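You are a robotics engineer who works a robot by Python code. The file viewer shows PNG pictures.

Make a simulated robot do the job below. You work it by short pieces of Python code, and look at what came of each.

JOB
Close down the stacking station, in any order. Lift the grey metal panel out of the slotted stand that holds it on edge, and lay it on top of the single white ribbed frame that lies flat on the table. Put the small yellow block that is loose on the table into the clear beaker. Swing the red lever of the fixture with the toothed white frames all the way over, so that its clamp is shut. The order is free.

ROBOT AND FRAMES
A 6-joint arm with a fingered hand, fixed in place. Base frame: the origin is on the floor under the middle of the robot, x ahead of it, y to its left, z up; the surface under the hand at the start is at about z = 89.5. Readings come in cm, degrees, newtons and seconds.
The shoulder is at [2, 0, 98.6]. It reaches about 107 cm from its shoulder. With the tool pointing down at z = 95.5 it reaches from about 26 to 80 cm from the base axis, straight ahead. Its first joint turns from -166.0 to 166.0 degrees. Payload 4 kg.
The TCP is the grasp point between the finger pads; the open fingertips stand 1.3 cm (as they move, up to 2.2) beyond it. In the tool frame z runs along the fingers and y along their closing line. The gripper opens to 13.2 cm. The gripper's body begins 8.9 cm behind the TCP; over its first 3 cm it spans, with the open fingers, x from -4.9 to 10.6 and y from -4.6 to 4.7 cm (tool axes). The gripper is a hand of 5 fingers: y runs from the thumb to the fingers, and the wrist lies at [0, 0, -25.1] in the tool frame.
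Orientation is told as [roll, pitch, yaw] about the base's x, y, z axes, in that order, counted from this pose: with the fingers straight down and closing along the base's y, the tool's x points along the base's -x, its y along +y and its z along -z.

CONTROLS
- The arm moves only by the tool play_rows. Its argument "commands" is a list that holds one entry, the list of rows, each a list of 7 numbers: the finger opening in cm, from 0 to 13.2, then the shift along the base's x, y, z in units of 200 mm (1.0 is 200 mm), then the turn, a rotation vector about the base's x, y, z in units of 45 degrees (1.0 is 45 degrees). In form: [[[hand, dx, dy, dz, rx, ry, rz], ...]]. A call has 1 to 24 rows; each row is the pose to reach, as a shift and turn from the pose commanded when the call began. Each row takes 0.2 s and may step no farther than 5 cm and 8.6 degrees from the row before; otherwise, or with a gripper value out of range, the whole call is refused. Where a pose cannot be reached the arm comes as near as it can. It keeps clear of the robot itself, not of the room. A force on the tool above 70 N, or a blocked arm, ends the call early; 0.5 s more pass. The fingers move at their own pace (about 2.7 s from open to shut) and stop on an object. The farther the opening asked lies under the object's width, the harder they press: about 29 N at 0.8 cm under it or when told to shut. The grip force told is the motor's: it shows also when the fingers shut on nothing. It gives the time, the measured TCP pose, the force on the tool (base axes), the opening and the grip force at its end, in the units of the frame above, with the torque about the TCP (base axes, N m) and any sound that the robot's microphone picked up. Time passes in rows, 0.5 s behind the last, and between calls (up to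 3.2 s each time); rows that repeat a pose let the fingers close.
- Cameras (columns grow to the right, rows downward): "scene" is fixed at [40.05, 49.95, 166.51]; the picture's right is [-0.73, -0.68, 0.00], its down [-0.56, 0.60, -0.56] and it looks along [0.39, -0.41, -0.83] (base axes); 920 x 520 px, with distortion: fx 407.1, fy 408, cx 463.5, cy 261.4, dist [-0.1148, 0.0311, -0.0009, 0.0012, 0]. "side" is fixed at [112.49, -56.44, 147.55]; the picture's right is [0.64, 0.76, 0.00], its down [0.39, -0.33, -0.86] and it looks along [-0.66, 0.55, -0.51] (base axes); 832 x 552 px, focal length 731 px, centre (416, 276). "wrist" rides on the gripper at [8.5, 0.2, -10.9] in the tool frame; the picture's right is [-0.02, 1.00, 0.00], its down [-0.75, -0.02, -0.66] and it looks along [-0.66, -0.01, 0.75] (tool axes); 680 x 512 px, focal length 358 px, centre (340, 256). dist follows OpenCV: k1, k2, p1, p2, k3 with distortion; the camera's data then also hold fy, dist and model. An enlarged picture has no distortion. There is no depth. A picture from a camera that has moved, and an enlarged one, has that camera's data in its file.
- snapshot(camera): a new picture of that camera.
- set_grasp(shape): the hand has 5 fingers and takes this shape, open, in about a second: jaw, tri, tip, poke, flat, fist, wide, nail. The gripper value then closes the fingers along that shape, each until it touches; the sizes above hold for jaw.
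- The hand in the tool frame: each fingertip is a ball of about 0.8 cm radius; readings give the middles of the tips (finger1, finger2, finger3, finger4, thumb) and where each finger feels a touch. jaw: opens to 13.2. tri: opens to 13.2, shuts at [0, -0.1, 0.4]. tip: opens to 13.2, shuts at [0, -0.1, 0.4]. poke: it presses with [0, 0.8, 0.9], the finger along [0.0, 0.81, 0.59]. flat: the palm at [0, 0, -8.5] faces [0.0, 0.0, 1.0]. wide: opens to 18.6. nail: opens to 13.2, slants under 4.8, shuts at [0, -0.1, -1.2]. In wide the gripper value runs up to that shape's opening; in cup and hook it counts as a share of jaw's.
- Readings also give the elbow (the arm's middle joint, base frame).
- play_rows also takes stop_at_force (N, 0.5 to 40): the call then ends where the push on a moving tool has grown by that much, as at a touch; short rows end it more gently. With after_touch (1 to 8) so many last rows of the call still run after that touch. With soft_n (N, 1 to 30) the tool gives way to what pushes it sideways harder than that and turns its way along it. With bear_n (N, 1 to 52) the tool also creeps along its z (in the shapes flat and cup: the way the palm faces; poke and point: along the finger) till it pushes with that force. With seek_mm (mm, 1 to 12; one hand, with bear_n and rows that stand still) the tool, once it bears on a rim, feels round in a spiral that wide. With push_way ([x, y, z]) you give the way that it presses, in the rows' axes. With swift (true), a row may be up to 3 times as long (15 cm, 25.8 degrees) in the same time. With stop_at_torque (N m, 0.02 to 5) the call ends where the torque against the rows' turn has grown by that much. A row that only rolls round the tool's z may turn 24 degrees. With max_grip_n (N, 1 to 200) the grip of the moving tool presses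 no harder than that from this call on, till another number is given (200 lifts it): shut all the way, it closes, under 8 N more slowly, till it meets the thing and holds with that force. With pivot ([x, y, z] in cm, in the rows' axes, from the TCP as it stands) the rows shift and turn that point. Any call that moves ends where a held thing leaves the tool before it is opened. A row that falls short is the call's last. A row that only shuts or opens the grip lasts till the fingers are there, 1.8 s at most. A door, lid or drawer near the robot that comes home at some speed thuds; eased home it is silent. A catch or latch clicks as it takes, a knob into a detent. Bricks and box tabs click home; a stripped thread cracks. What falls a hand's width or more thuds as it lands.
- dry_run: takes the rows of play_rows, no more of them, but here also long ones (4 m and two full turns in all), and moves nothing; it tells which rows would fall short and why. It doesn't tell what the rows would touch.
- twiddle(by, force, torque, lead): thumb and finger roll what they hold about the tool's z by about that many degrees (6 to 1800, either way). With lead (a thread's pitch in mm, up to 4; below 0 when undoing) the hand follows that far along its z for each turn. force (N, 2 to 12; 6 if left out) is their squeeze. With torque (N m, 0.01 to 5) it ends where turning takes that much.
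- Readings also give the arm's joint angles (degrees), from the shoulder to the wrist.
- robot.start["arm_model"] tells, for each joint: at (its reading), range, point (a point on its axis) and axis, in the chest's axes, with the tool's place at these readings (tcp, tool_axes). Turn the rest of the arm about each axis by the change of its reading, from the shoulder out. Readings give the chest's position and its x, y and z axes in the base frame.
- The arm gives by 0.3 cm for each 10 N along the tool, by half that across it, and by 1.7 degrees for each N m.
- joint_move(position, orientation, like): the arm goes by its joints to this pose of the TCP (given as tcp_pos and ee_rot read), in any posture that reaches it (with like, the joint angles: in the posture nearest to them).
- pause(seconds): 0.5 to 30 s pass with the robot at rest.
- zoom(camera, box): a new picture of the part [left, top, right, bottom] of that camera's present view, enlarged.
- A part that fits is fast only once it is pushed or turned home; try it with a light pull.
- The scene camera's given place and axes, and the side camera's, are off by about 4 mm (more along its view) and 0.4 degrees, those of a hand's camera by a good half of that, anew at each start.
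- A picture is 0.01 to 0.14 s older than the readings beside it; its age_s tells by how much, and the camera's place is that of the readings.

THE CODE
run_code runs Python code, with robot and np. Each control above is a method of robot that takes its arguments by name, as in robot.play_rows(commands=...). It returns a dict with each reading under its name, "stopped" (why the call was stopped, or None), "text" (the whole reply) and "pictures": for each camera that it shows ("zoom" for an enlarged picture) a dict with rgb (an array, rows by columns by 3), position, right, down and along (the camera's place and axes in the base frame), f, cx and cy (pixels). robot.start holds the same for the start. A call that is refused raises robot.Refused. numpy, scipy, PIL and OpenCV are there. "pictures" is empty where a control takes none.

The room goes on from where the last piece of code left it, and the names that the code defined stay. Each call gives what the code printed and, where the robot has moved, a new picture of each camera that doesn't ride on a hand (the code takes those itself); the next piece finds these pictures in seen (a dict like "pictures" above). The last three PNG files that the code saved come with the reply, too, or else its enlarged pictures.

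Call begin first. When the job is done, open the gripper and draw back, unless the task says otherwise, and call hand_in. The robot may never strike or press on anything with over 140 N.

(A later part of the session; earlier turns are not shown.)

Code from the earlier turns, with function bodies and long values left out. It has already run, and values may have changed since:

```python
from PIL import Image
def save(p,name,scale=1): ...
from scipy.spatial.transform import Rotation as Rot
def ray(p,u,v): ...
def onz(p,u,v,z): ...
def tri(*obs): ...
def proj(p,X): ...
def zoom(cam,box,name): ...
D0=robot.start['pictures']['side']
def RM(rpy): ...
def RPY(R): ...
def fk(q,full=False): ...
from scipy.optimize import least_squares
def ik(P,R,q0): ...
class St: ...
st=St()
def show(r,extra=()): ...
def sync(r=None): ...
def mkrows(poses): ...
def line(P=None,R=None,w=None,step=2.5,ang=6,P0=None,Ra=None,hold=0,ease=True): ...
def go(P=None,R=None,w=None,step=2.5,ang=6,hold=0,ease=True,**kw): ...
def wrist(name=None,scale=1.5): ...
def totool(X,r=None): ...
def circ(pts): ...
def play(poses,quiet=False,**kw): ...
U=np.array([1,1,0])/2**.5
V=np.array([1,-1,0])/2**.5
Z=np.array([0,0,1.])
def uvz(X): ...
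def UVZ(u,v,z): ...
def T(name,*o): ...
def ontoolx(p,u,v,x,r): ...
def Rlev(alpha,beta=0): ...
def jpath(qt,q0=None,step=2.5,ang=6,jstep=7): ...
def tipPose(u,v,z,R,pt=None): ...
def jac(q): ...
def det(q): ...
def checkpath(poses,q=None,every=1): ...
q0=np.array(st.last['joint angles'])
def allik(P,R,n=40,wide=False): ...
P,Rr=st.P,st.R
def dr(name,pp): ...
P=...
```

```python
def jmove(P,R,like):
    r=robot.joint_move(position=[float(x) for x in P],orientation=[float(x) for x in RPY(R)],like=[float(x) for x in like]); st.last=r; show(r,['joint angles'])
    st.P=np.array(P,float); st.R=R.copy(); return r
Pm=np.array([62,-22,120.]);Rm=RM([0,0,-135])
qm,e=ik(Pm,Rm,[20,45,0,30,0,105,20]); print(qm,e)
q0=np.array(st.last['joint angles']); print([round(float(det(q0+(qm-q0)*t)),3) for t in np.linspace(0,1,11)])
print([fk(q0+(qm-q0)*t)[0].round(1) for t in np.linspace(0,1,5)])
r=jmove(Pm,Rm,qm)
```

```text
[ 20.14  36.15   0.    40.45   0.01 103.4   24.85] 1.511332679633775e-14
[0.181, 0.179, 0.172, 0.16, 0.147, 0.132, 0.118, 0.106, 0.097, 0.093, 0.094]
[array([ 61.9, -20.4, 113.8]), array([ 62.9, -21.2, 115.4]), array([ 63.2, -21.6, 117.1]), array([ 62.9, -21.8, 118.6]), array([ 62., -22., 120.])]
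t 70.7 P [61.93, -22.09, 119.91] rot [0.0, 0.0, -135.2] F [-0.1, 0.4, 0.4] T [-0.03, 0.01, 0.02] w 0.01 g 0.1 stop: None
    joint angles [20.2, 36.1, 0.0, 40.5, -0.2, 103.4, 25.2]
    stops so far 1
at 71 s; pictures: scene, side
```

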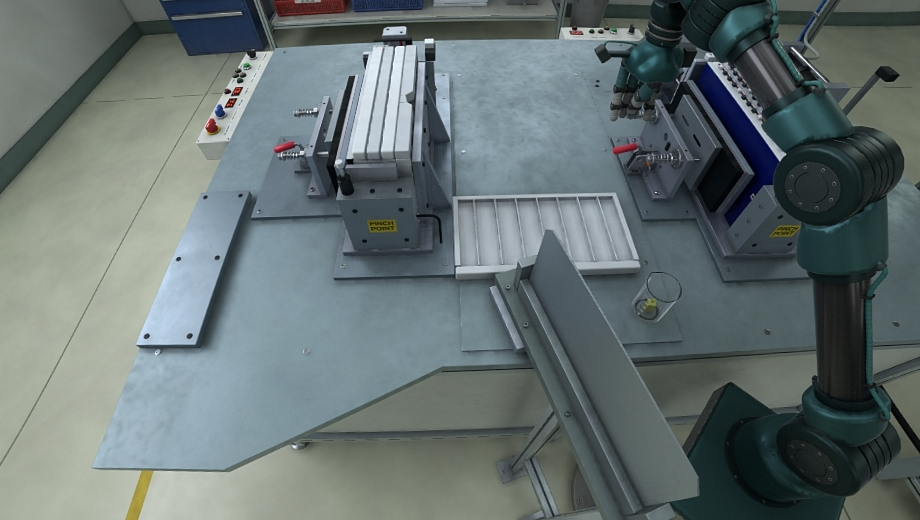

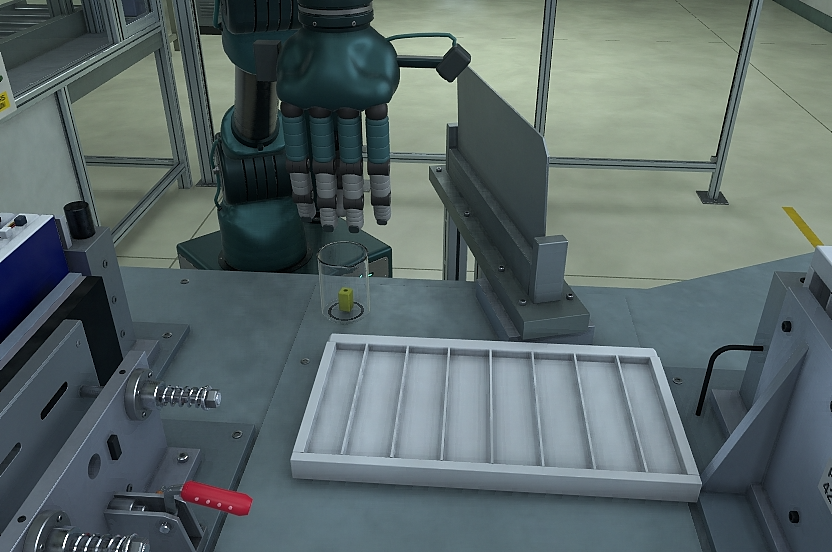

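```python
r=go([56,-21,104],step=3); print(r['joint angles'])
R=Rlev(45,10)
if abs(r['joint angles'][4])<8:
    pp=line(tipPose(26.5,73,101,R),R); checkpath(pp,every=2)
    r=play(pp); print(r['joint angles'])
```

```text
t 72.7 P [56.17, -20.83, 104.0] rot [0.0, 0.0, -135.2] F [0.5, -0.8, 0.0] T [0.01, -0.01, 0.01] w 0.01 g 0.1 stop: None
    joints allow a turn about the tool's z of [150.0, -190.0]
    stops so far 1
[21.1, 25.4, 0.0, 85.1, 0.2, 69.5, 23.9]
0 [ 56.71 -21.37 103.88] [   2.   -0. -135.] [21. 25.  0. 85.  3. 67. 22.] 0.0 det -0.277
2 [ 60.05 -23.13 103.32] [  11.   -1. -137.] [18. 26.  0. 86. 12. 58. 19.] 0.0 det -0.369
4 [ 64.1  -25.26 102.64] [  22.   -1. -140.] [15. 28.  0. 86. 20. 46. 19.] 0.0 det -0.476
6 [ 68.16 -27.38 101.96] [  34.   -1. -143.] [12. 31.  0. 86. 26. 33. 20.] 0.0 det -0.569
8 [ 71.5  -29.14 101.4 ] [  43.   -0. -145.] [10. 35.  0. 85. 31. 23. 22.] 0.0 det -0.628
9 [ 72.21 -29.51 101.28] [  45.    0. -145.] [10. 36.  0. 85. 32. 21. 23.] 0.0 det -0.638
t 75.2 P [72.23, -29.55, 101.22] rot [44.9, 0.0, -144.8] F [0.1, -0.6, 0.5] T [0.02, 0.01, -0.03] w 0.01 g 0.2 stop: None
    joints allow a turn about the tool's z of [150.0, -190.0]
    stops so far 1
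[9.9, 36.0, 0.0, 84.4, 32.2, 21.0, 22.5]
at 75 s; pictures: scene, side
```

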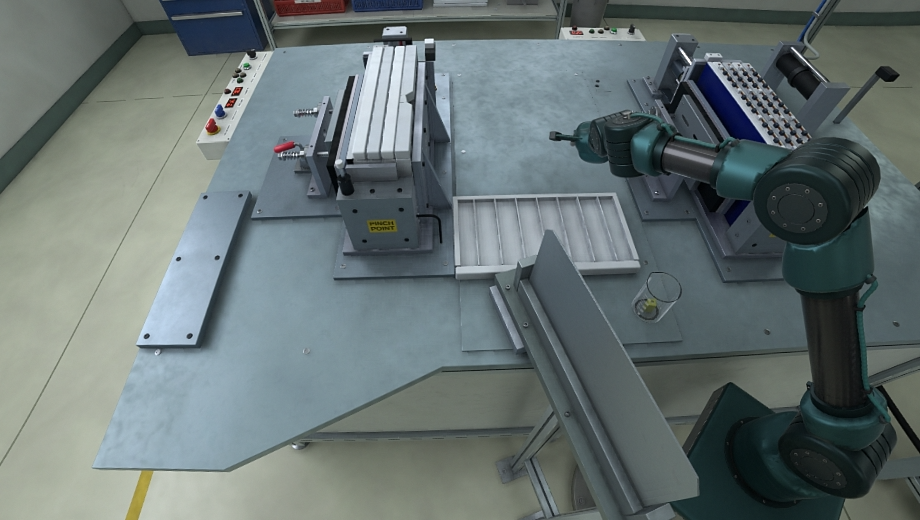

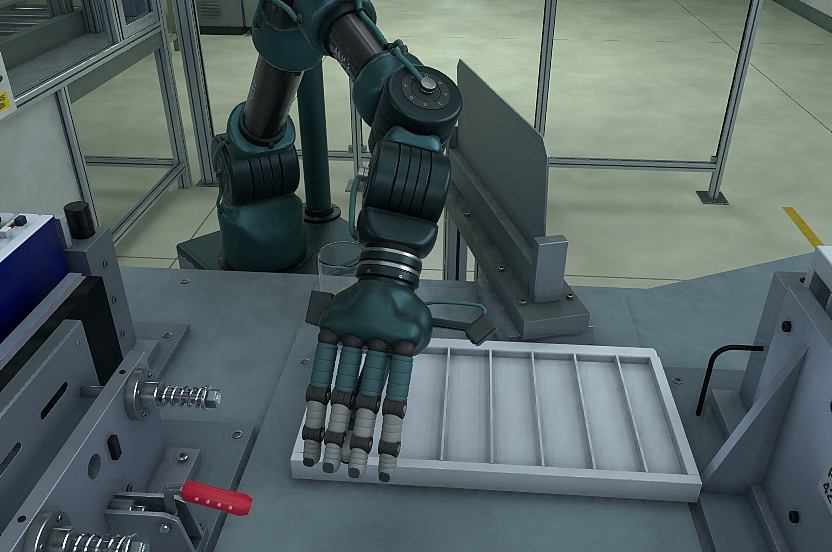

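```python
r=go(tipPose(24.0,74.8,93.0,R),R,step=1.2,stop_at_force=5); print(r['joint angles'])
wh=wrist('w1.png'); z1=zoom('side',[130,380,400,552],'z1.png')
```

```text
t 79.2 P [71.59, -32.53, 93.22] rot [44.9, 0.0, -144.8] F [1.2, 0.1, 0.4] T [0.01, -0.05, -0.02] w 0.01 g 0.0 stop: None
    joints allow a turn about the tool's z of [140.0, -190.0]
    stops so far 1
[13.1, 40.9, 0.0, 89.1, 28.6, 11.8, 26.0]
at 79 s; pictures: scene, side, w1.png, z1.png
```

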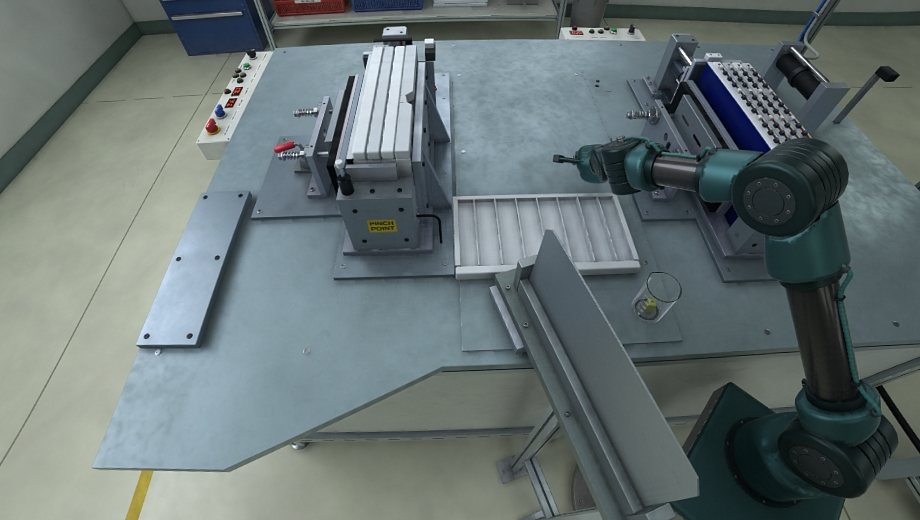

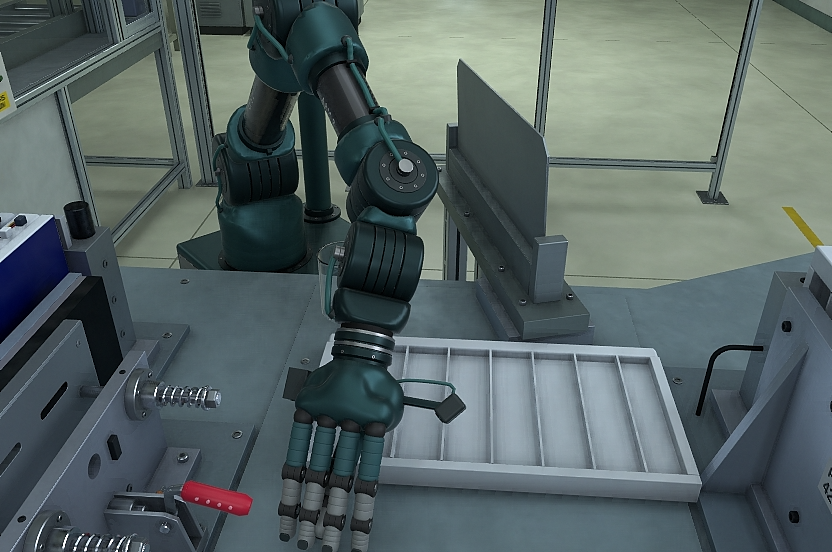

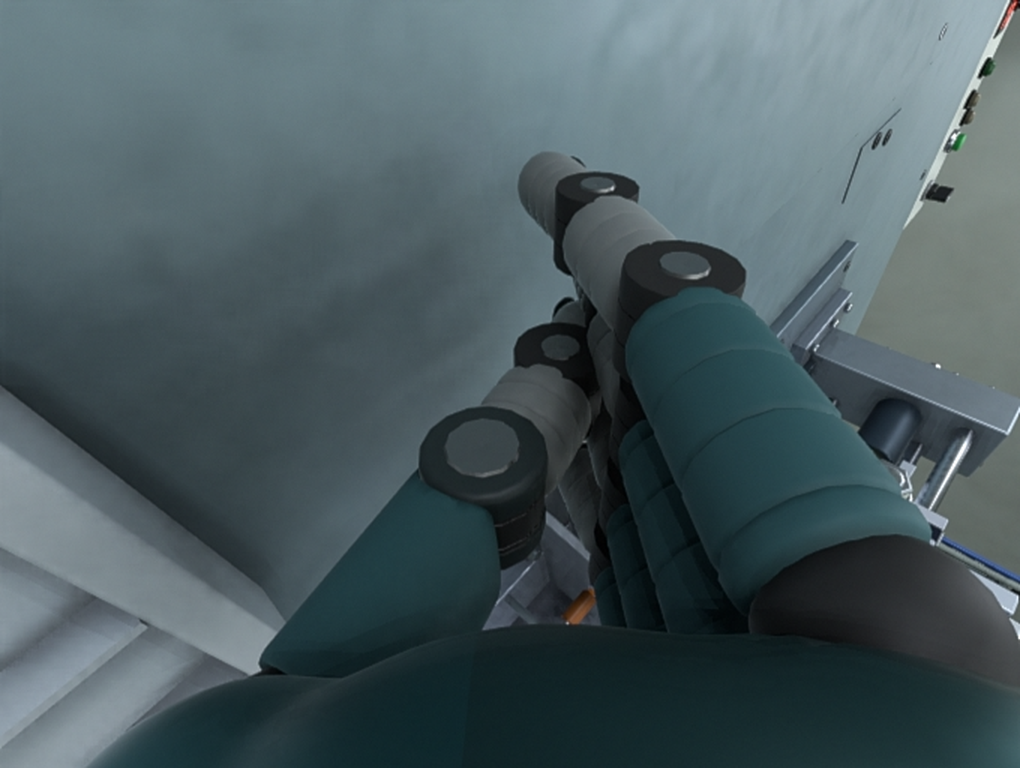

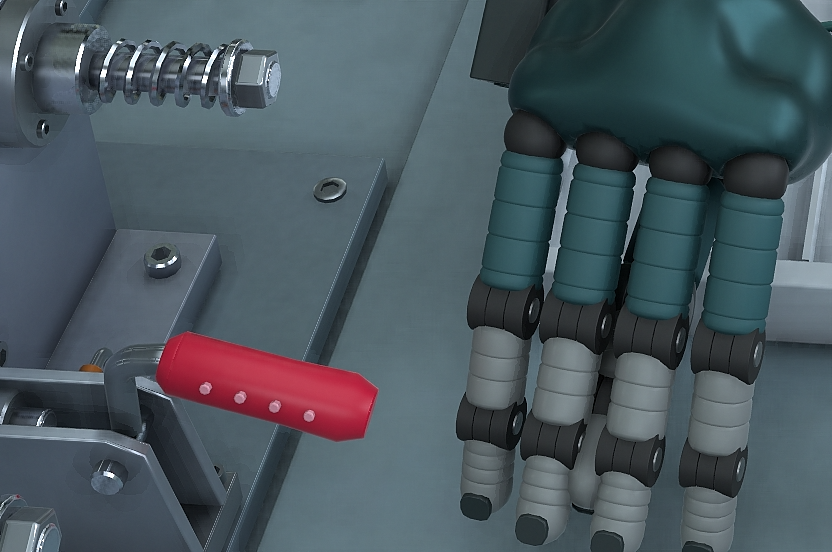

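```python
def tips(r=None):
    r=r or st.last; return [np.array(r['tcp_pos'])+RM(r['ee_rot'])@np.array(t) for t in r['fingertips']]
print(proj(z1,tips()[3]),proj(z1,UVZ(21.18,75.19,96.14)))
r=go(tipPose(19.9,74.9,92.8,R),R,step=0.7,stop_at_force=4)
z1=zoom('side',[100,380,370,552],'z1.png')
PIV=np.array([13.4,93.8])
def arc(th,rel):
    c,s=np.cos(np.radians(th)),np.sin(np.radians(th)); return PIV+np.array([c*rel[0]-s*rel[1],s*rel[0]+c*rel[1]])
if not r['stopped']:
    pp=[(tipPose(19.9,74.9,z,R),R,st.w) for z in np.arange(93.2,96.1,0.4)]
    r=play(pp,stop_at_force=10); print(uvz(tips()[3]))
    z2=zoom('side',[100,380,370,552],'z2.png')
```

```text
[485.04 486.81] [378.26 418.61]
t 81.4 P [68.87, -35.46, 93.12] rot [44.9, 0.0, -144.8] F [-0.1, 1.6, -0.6] T [0.0, 0.01, 0.01] w 0.01 g 0.1 stop: None
    joints allow a turn about the tool's z of [140.0, -190.0]
    stops so far 1
t 83.6 P [68.86, -35.36, 96.17] rot [44.9, 0.2, -145.0] F [-2.0, 1.1, -2.6] T [0.05, -0.03, -0.08] w 0.01 g 0.2 stop: None
    touch [None, None, None, [-3.16, 1.68, 0.71], None]
    joints allow a turn about the tool's z of [150.0, -190.0]
    stops so far 1
[19.92 74.44 95.67]
at 84 s; pictures: scene, side, z1.png, z2.png
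```

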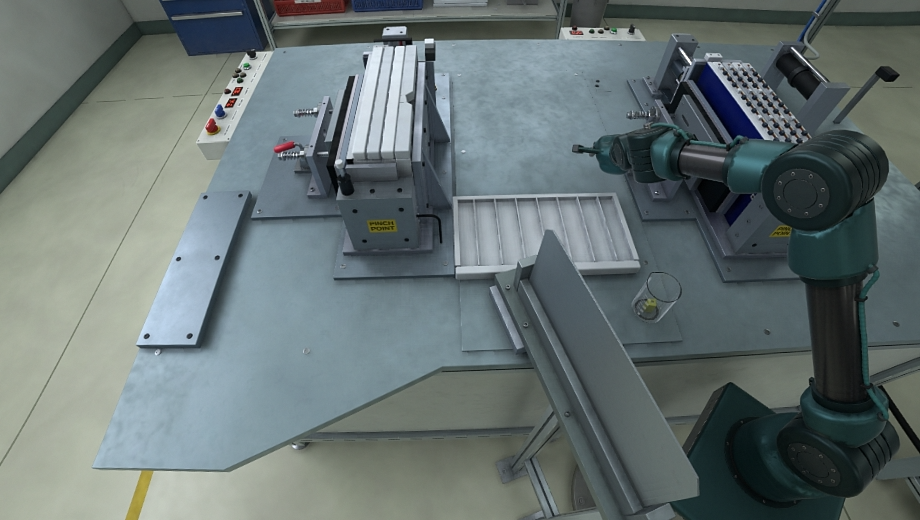

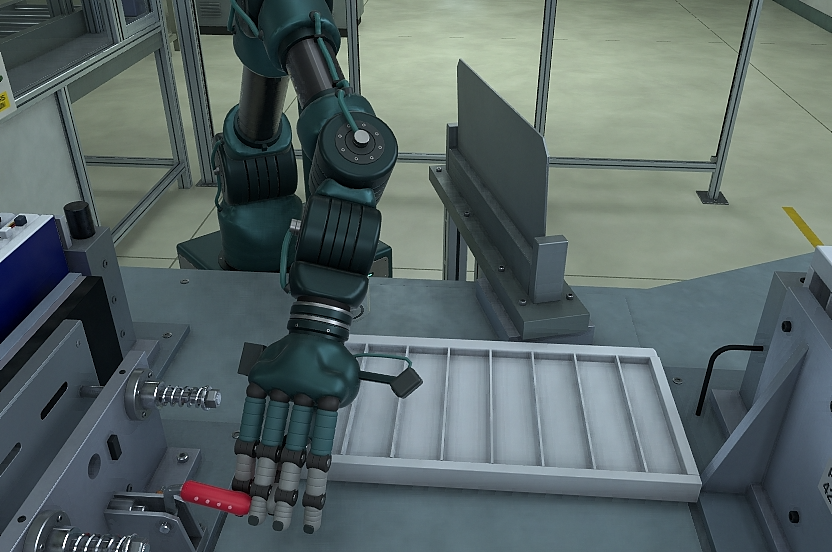

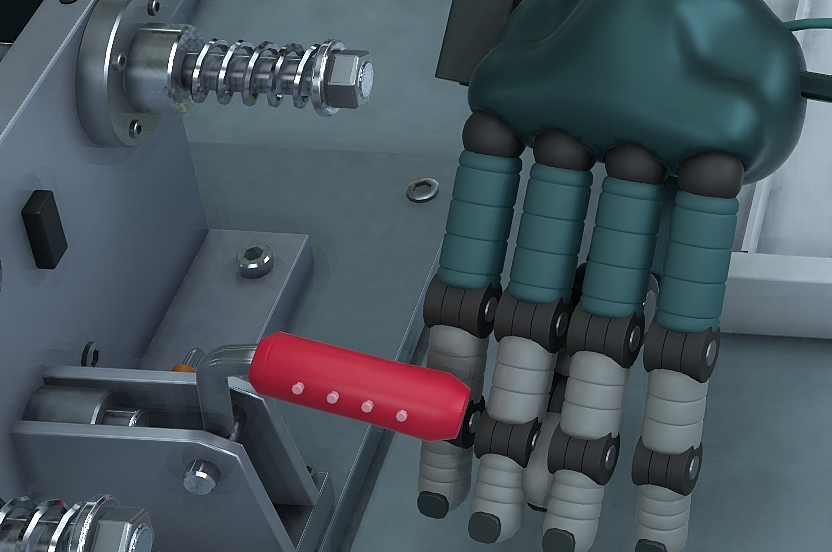

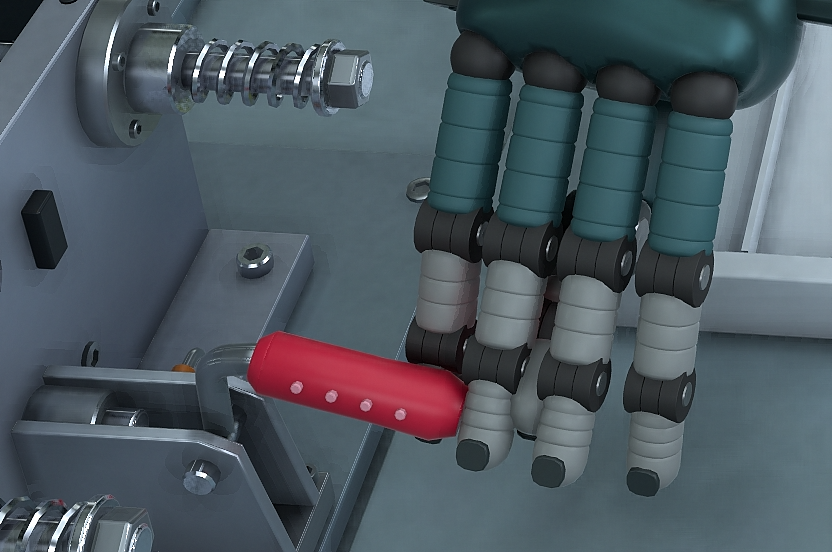

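```python
r=robot.pause(seconds=1); st.last=r; show(r,['fingertips'])
print([uvz(t) for t in tips()])
```

```text
t 84.6 P [68.88, -35.36, 96.17] rot [44.9, 0.1, -144.9] F [-0.5, 1.6, -0.8] T [0.01, -0.02, -0.03] w 0.01 g 0.0 stop: None
    mean force [-0.57, 0.86, -1.12]
    fingertips [[3.47, 0.94, 1.31], [1.19, 2.38, 1.62], [-1.18, 2.27, 1.57], [-3.6, 0.61, 1.34], [-0.04, 1.77, 0.21]]
    touch [None, None, None, [-3.22, 1.49, 0.73], None]
    stops so far 1
[array([26.85, 75.87, 95.91]), array([24.39, 76.7 , 96.7 ]), array([22.07, 76.18, 96.66]), array([19.92, 74.45, 95.65]), array([23.42, 75.08, 97.27])]
at 85 s; pictures: scene, side
```

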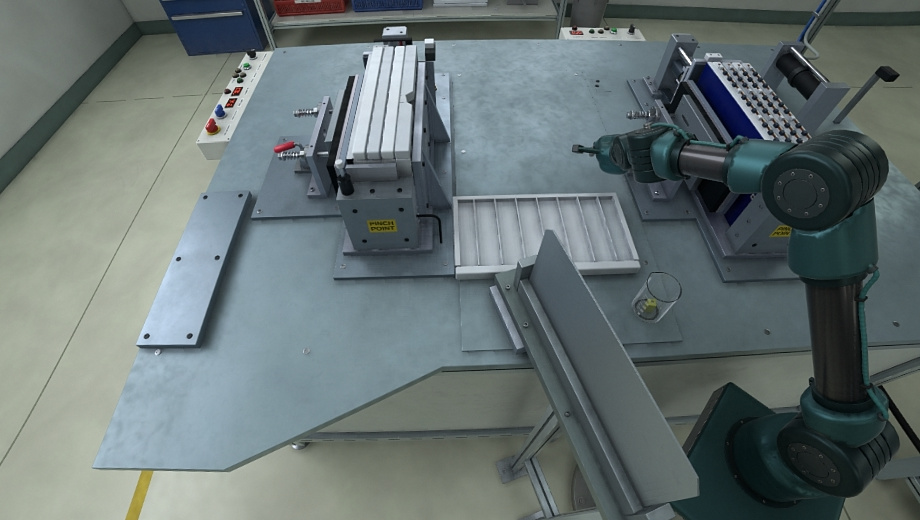

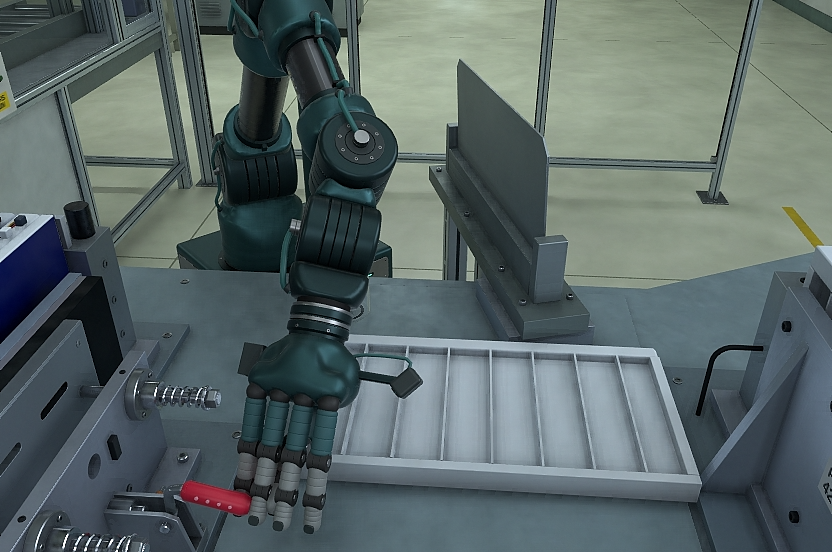

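```python
r=go(tipPose(19.9,74.9,93.0,R),R,step=1,quiet=True)
r=go(tipPose(19.5,76.2,93.3,R),R,step=0.6,stop_at_force=5)
PIV=np.array([13.4,94.4])
pp=[(tipPose(19.5,76.2,z,R),R,st.w) for z in np.arange(93.7,96.3,0.5)]+[(tipPose(u,76.2,z,R),R,st.w) for u,z in [(19.4,96.7),(19.3,97.2),(19.15,97.7)]]
r=play(pp,stop_at_force=12); print(r['fingertips'],uvz(tips()[3]))
z2=zoom('side',[100,380,370,552],'z2.png')
```

```text
t 87.8 P [69.3, -36.31, 93.45] rot [44.9, 0.1, -145.0] F [-1.3, 2.9, -1.7] T [-0.06, -0.07, -0.13] w 0.01 g 0.1 stop: stopped in row 5: the force on the tool changed by as much as was asked; the commanded pose now lies on the row's line, as far along as the tool got
    touch [None, None, None, [-3.23, 2.69, -1.87], None]
    joints allow a turn about the tool's z of [140.0, -190.0]
    stops so far 1
    stopped in row 5 the force on the tool changed by as much as was asked; the commanded pose now lies on the row's line, as far along as the tool got
t 90.3 P [69.24, -37.11, 97.9] rot [45.2, 0.0, -145.1] F [-1.7, 4.1, -1.4] T [-0.02, -0.05, -0.07] w 0.01 g 0.1 stop: None
    touch [None, None, None, [-4.15, 2.58, -1.46], None]
    joints allow a turn about the tool's z of [150.0, -190.0]
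    stops so far 1
[[3.47, 0.94, 1.31], [1.19, 2.38, 1.62], [-1.18, 2.27, 1.57], [-3.46, 0.86, 1.38], [-0.04, 1.77, 0.21]] [19.03 76.15 97.54]
at 90 s; pictures: scene, side, z2.png
```

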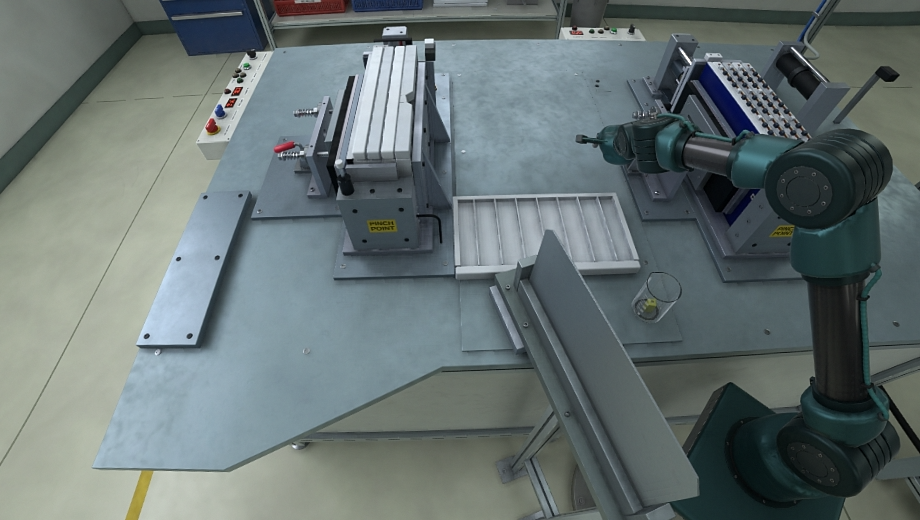

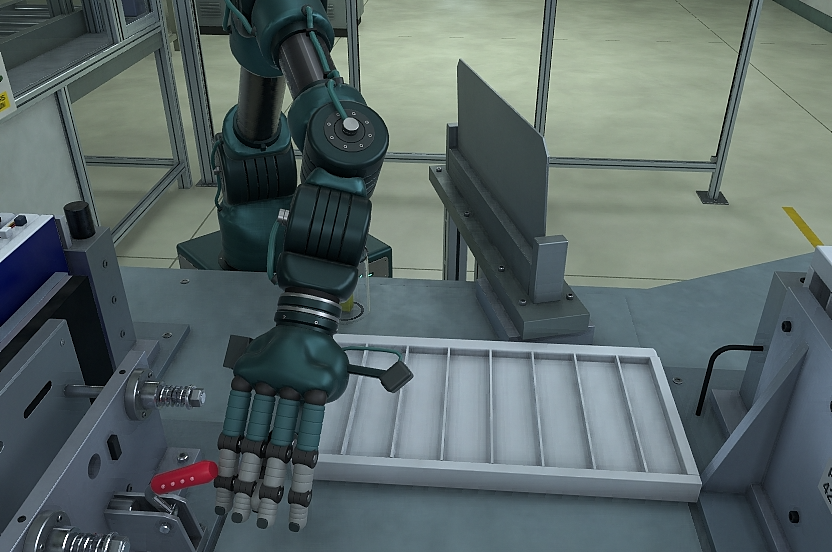

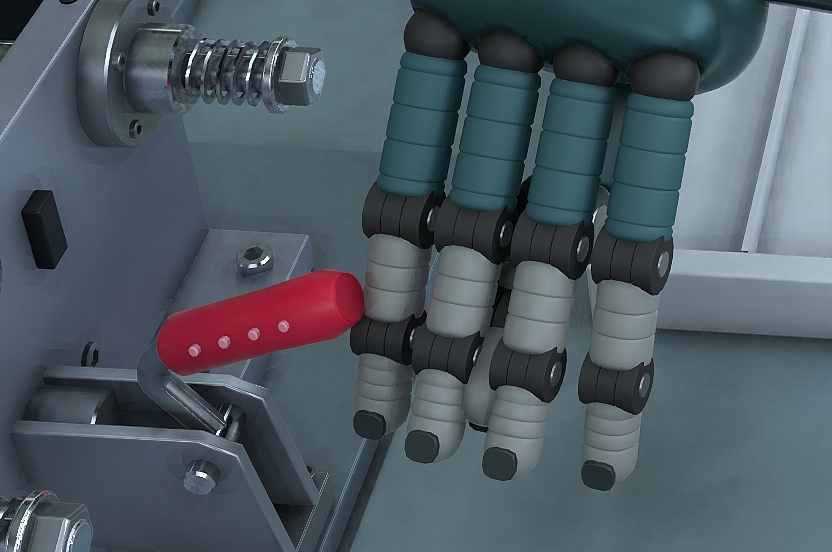

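```python
def onv(p,u,v,vv):
    o,d=ray(p,u,v); return uvz(o+d*((vv-o@V)/(d@V)))
for vv in (75.3,):
    print('before: tip',onv(z1,465,412,vv),'root',onv(z1,256,360,vv),'stud1',onv(z1,298,388,vv+1),'stud4',onv(z1,402,415,vv+1),'pin',onv(z1,201,480,vv+1.6))
    print('now: tip',onv(z2,349,297,vv),'root',onv(z2,166,346,vv),'stud1',onv(z2,195,350,vv+1),'stud4',onv(z2,283,326,vv+1))
print(uvz(np.array(st.last['tcp_pos'])+RM(st.last['ee_rot'])@np.array(st.last['touch'][3])))
print(proj(z2,tips()[3]))
```

```text
before: tip [21.09 75.3  96.53] root [15.13 75.3  98.11] stud1 [16.74 76.3  98.21] stud4 [19.64 76.3  97.39] pin [13.52 76.9  94.77]
now: tip [ 18.28  75.3  100.89] root [12.52 75.3  98.44] stud1 [13.96 76.3  99.47] stud4 [ 16.69  76.3  100.65]
[ 18.5   75.24 100.76]
[381.92 405.88]
at 90 s; pictures: none, as the robot has not moved
```

```python
r=go(st.P+1.0*U-0.6*Z,step=0.3,hold=3)
z3=zoom('side',[100,380,370,552],'z2.png')
```

```text
t 92.3 P [70.0, -36.34, 97.37] rot [45.2, -0.1, -145.0] F [-0.8, 0.2, -0.7] T [0.0, 0.0, 0.0] w 0.01 g 0.1 stop: None
    mean force [-0.2, 0.03, 0.06]
    joints allow a turn about the tool's z of [150.0, -190.0]
    stops so far 1
at 92 s; pictures: scene, side, z2.png
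```

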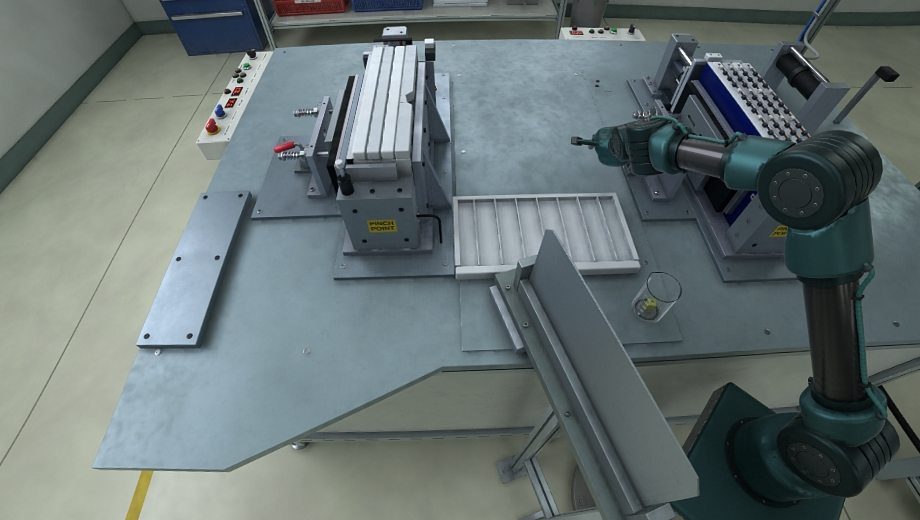

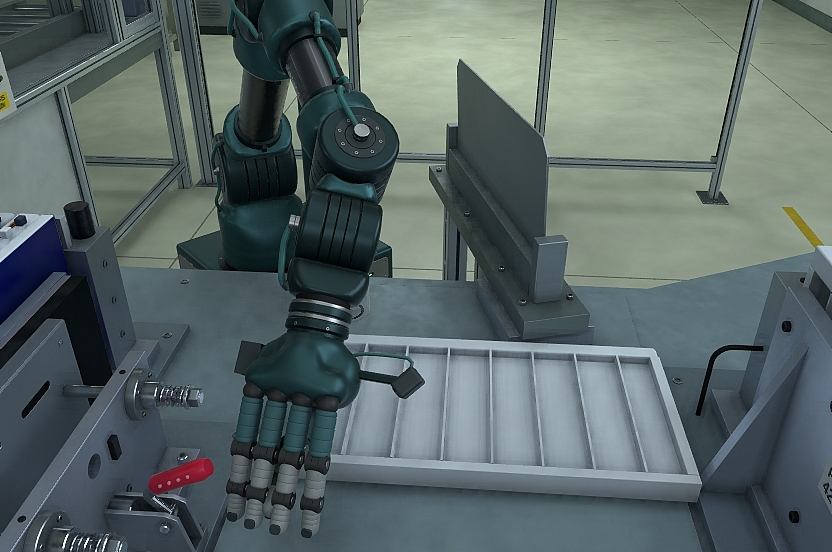

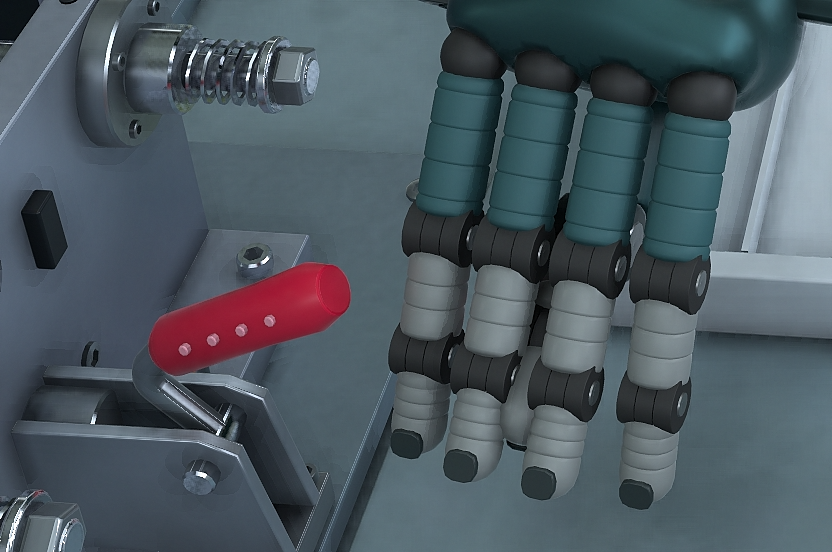

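```python
R=Rlev(33,10)
r=go(tipPose(20.6,76.3,99.4,R),R,step=0.8,ang=3)
r=go(tipPose(16.0,76.3,99.8,R),R,step=0.5,stop_at_force=14,ease=False)
z3=zoom('side',[60,370,330,552],'z2.png'); print(uvz(tips()[3]))
```

```text
t 94.0 P [70.43, -36.17, 100.11] rot [33.1, 0.0, -144.9] F [-0.4, 0.1, -0.1] T [0.01, -0.01, -0.02] w 0.01 g 0.1 stop: None
    joints allow a turn about the tool's z of [150.0, -190.0]
    stops so far 1
t 96.0 P [68.86, -37.94, 100.32] rot [33.1, 0.0, -144.8] F [0.7, 0.1, -0.1] T [-0.02, -0.03, -0.01] w 0.01 g 0.0 stop: stopped in row 8: the force on the tool changed by as much as was asked; the commanded pose now lies on the row's line, as far along as the tool got
    touch [None, None, None, [-4.19, 1.59, -0.43], None]
    joints allow a turn about the tool's z of [150.0, -180.0]
    stops so far 1
    stopped in row 8 the force on the tool changed by as much as was asked; the commanded pose now lies on the row's line, as far along as the tool got
[18.2  76.31 99.58]
at 96 s; pictures: scene, side, z2.png
```

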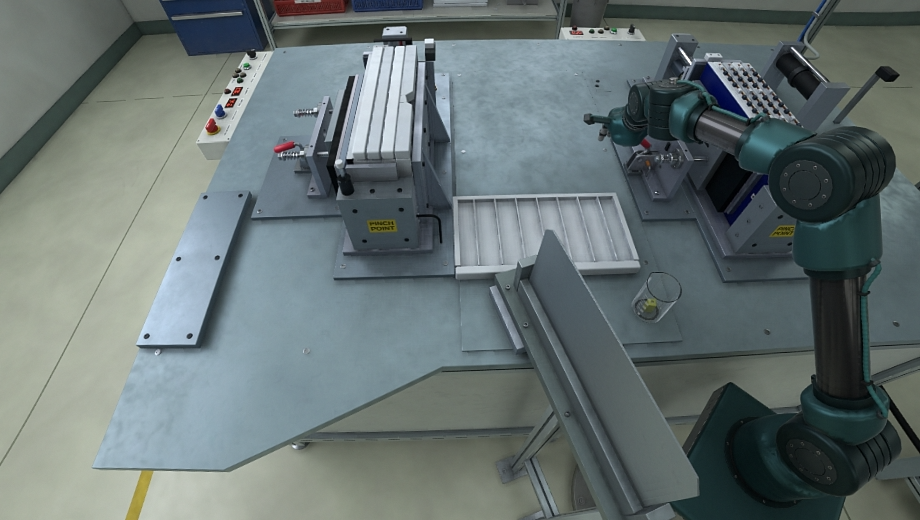

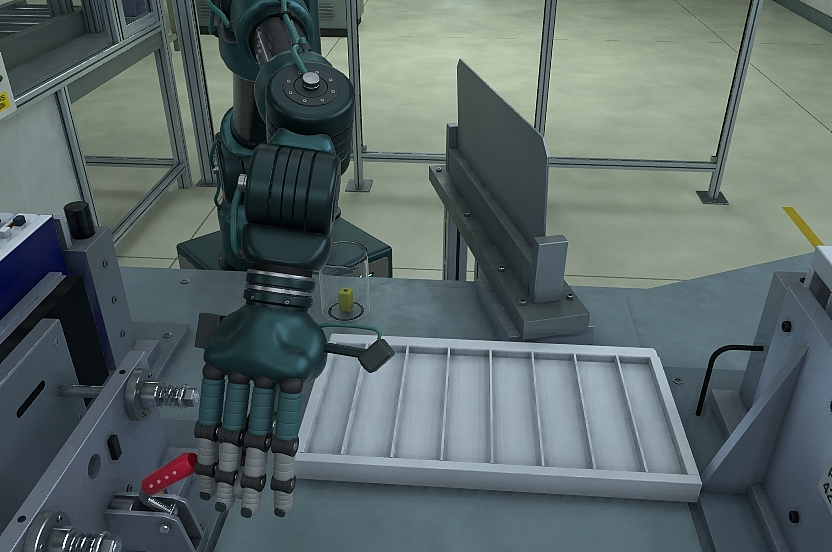

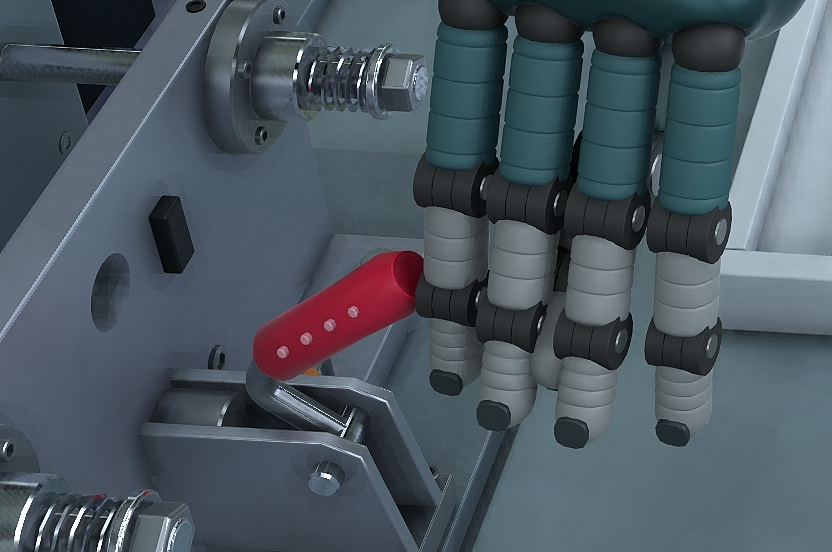

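```python
a,b=onv(z3,282,352,76.3),onv(z3,352,312,76.3); th=np.degrees(np.arctan2(b[2]-a[2],b[0]-a[0]))+15.8; print('theta',th)
PIV=np.array([13.5,94.6])
def contact(i=3):
    r=st.last; return uvz(np.array(r['tcp_pos'])+RM(r['ee_rot'])@np.array(r['touch'][i]))
C=contact(); print(C)
def arcrows(C,dth,step=3):
    rel=np.array([C[0],C[2]])-PIV; P0=st.P.copy(); out=[]
    for t in np.arange(step,dth+1e-6,step):
        d=arc(t,rel)-PIV-rel; out.append((P0+d[0]*U+d[1]*Z,st.R,st.w))
    return out
r=play(arcrows(C,21),stop_at_force=18)
z3=zoom('side',[60,370,330,552],'z2.png'); print(uvz(tips()[3]))
```

```text
theta 52.865459580690484
[ 17.55  75.89 101.55]
t 97.2 P [68.46, -38.14, 100.48] rot [33.1, -0.1, -144.9] F [1.3, 2.2, 1.3] T [-0.06, 0.06, -0.04] w 0.01 g 0.1 stop: stopped in row 3: the force on the tool changed by as much as was asked; the commanded pose now lies on the row's line, as far along as the tool got
    touch [None, None, None, [-4.06, 1.56, -0.39], None]
    joints allow a turn about the tool's z of [150.0, -180.0]
    stops so far 1
    stopped in row 3 the force on the tool changed by as much as was asked; the commanded pose now lies on the row's line, as far along as the tool got
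[17.7  76.09 99.83]
at 97 s; pictures: scene, side, z2.png
```

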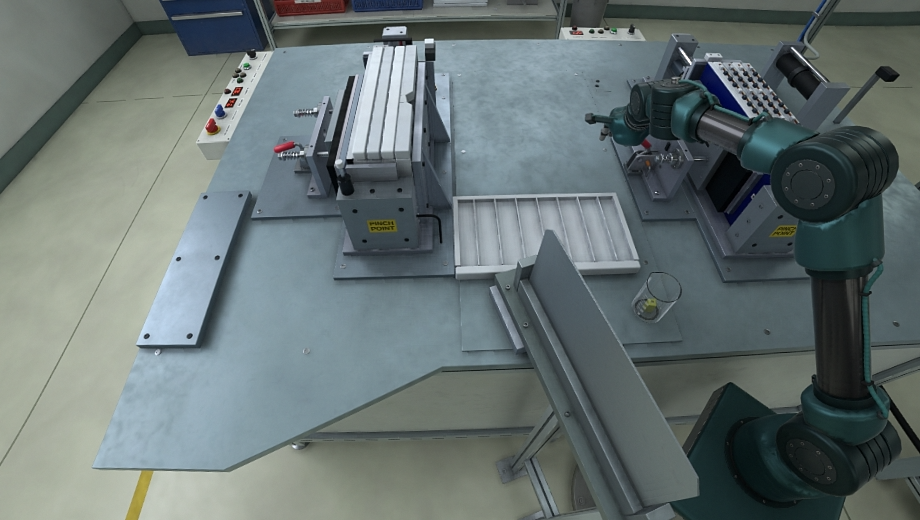

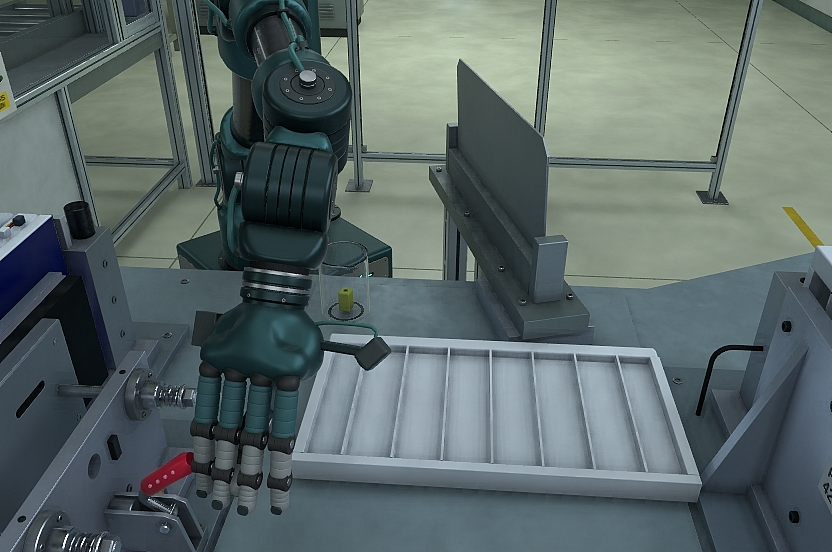

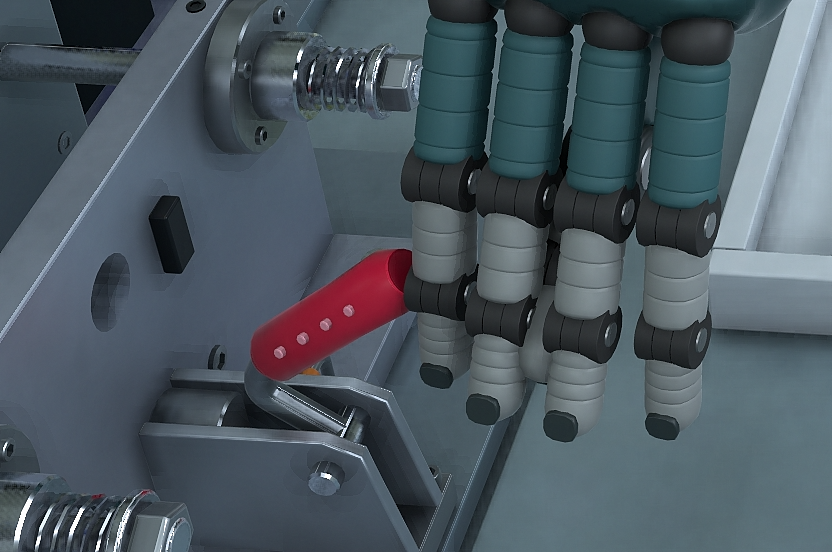

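```python
print(st.last['text'])
a,b=onv(z3,280,352,76.3),onv(z3,348,310,76.3); print('theta',np.degrees(np.arctan2(b[2]-a[2],b[0]-a[0]))+15.8)
zs1=zoom('side',[0,250,200,480],'z1.png')
zs2=zoom('scene',[660,120,800,260],'z2.png')
im=Image.fromarray(D0['rgb'].astype('uint8')).crop((0,250,240,552)).resize((720,906),Image.LANCZOS)
im2=Image.fromarray(seen['side']['rgb'].astype('uint8')).crop((0,250,240,552)).resize((720,906),Image.LANCZOS)
o=Image.new('RGB',(1440,906));o.paste(im,(0,0));o.paste(im2,(720,0));o.save('cmp.png')
```

```text
time_s: 97.2
tcp_pos: [68.46, -38.14, 100.48]
ee_rot: [33.1, -0.1, -144.9]
contact_force: [1.3, 2.2, 1.3]
ft_torque: [-0.06, 0.06, -0.04]
width: 0.01
grasp_force: 0.1
shape: flat
fingertips: [[3.47, 0.94, 1.31], [1.19, 2.38, 1.62], [-1.18, 2.27, 1.57], [-3.56, 0.77, 1.29], [-0.04, 1.77, 0.21]]
touch: [-, -, -, [-4.06, 1.56, -0.39], -]
joint angles: [21.8, 37.2, 0.0, 77.0, 21.5, 35.1, 15.7]
elbow: [30.71, -11.51, 131.82]
joints allow a turn about the tool's z of: [150.0, -180.0]
chest position: [-0.02, 0.01, 98.58]
chest axes: [[1.0, 0.0, 0.0], [0.0, 1.0, -0.0001], [0.0, 0.0001, 1.0]]
stops so far: 1
stopped in row 3: the force on the tool changed by as much as was asked; the commanded pose now lies on the row's line, as far along as the tool got
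theta 54.50823126557677
at 97 s; pictures: z1.png, z2.png, cmp.png
```

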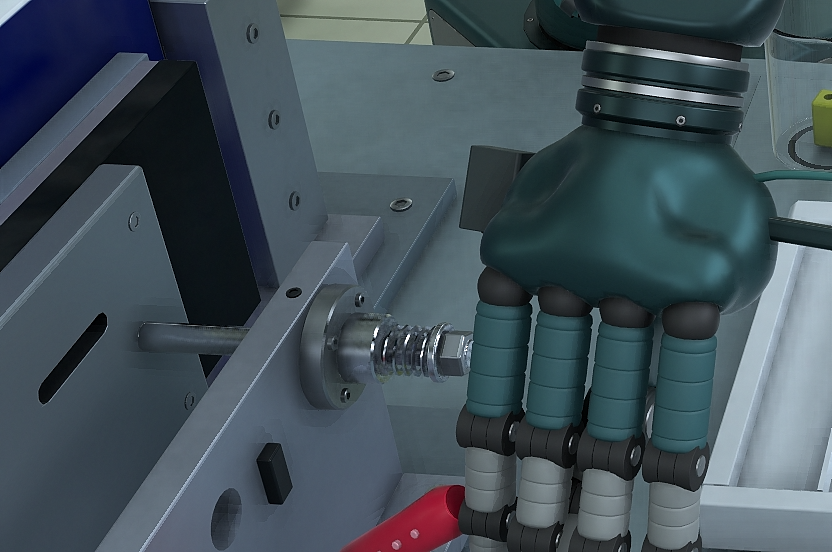

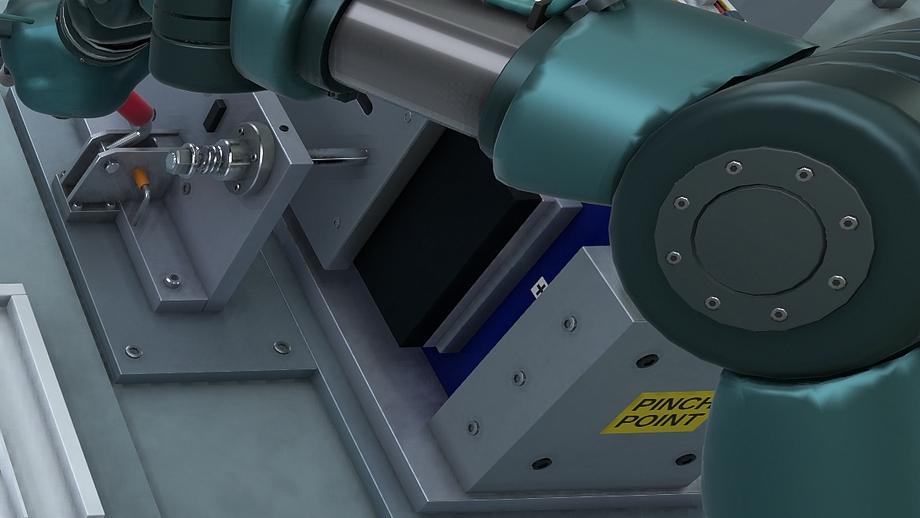

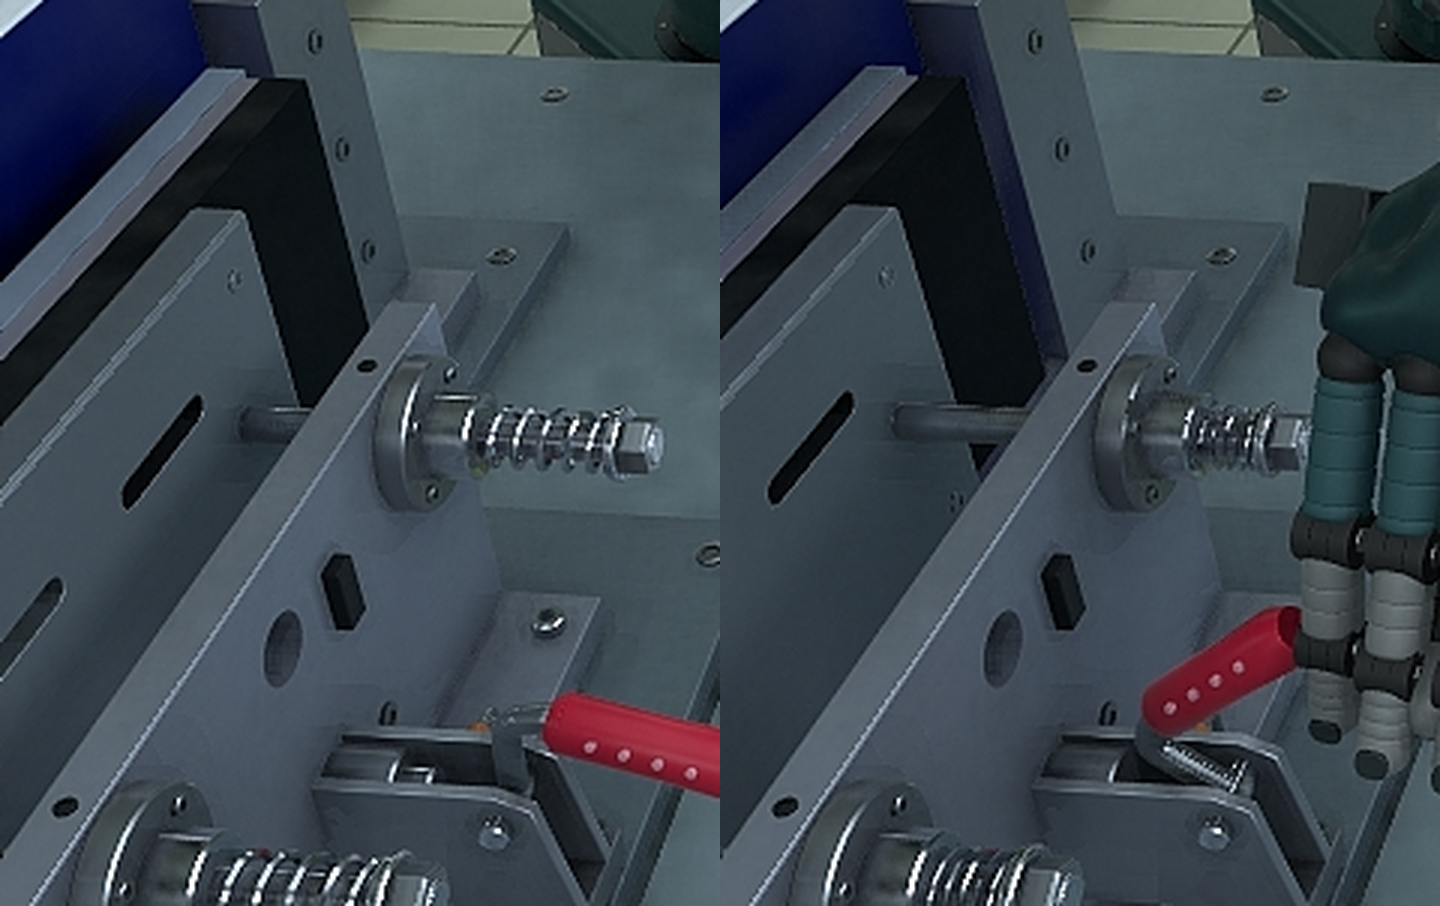

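```python
from scipy import ndimage as ndi
def levang(name=None):
    z=robot.zoom(camera='side',box=[110,430,250,530])['pictures']['zoom']
    if name: save(z,name)
    a=z['rgb'].astype(float); red=(a[...,0]>1.8*a[...,1])&(a[...,0]>60)&(a[...,0]>1.5*a[...,2])
    fill=ndi.binary_fill_holes(ndi.binary_closing(red,iterations=2))
    studs=ndi.binary_opening(fill&(a[...,1]>85)&(a[...,0]>140),iterations=2)
    l,n=ndi.label(studs); cs=[ndi.center_of_mass(l==i+1) for i in range(n) if (l==i+1).sum()>60]
    pts=np.array([onv(z,c[1],c[0],76.3)[[0,2]] for c in cs])
    m=pts.mean(0)-PIV
    return len(cs),round(float(np.degrees(np.arctan2(m[1],m[0]))-np.degrees(np.arctan2(97.8-94.6,18.19-13.5))),2)
print(levang('z1.png'))
tang=-0.87*U+0.5*Z
for k in range(6):
    r=play([(st.P+0.15*tang,st.R,st.w)]*4,quiet=True)
    F=np.array(r.get('mean force',r['contact_force'])); print(k,uvz(np.array(r['tcp_pos'])),'F uvz',uvz(F),r.get('touch'),r['fingertips'][3],levang('z2.png'),[x for x in r if 'sound' in x or 'heard' in x])
    if np.linalg.norm(F)>22: break
print(r['text'])
```

```text
(4, 51.53)
0 [ 21.4   75.38 100.53] F uvz [2.93 0.78 1.26] [None, None, None, [-4.07, 1.57, -0.43], None] [-3.5, 0.81, 1.42] (4, 51.56) []
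1 [ 21.4   75.46 100.76] F uvz [ 4.06 -0.62  0.42] [None, None, None, [-4.17, 1.48, -0.36], None] [-3.51, 0.86, 1.45] (4, 51.77) []
2 [ 21.34  75.29 101.04] F uvz [10.05 -3.57  8.04] [None, None, None, [-4.09, 1.38, -0.11], None] [-3.51, 0.86, 1.45] (4, 52.12) []
3 [ 21.32  75.44 101.07] F uvz [ 9.51 -2.38  5.36] [None, None, None, [-4.0, 1.64, -0.03], None] [-3.46, 1.42, 1.49] (4, 52.28) []
4 [ 21.21  75.55 101.05] F uvz [12.76  0.58  8.53] [None, None, None, [-3.97, 1.42, 0.04], None] [-3.48, 0.89, 1.3] (4, 52.3) []
5 [ 21.19  75.4  101.25] F uvz [14.39  1.58  9.03] [None, None, None, [-3.98, 1.3, 0.07], None] [-3.53, 0.99, 1.5] (4, 53.03) []
time_s: 104.9
tcp_pos: [68.3, -38.33, 101.25]
ee_rot: [34.0, 0.0, -143.7]
contact_force: [10.3, 11.3, 10.7]
mean force: [11.29, 9.06, 9.03]
ft_torque: [-0.36, -0.25, 0.68]
width: 0.01
grasp_force: 0.2
shape: flat
fingertips: [[3.47, 0.94, 1.31], [1.19, 2.38, 1.62], [-1.18, 2.27, 1.57], [-3.53, 0.99, 1.5], [-0.04, 1.77, 0.21]]
touch: [-, -, -, [-3.98, 1.3, 0.07], -]
joint angles: [22.4, 36.3, 0.0, 77.9, 20.6, 34.2, 14.9]
elbow: [29.82, -11.19, 132.66]
joints allow a turn about the tool's z of: [150.0, -180.0]
chest position: [-0.01, 0.01, 98.58]
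chest axes: [[1.0, 0.0, -0.0002], [0.0, 1.0, 0.0], [0.0002, 0.0, 1.0]]
stops so far: 1
at 105 s; pictures: scene, side, z1.png, z2.png
```

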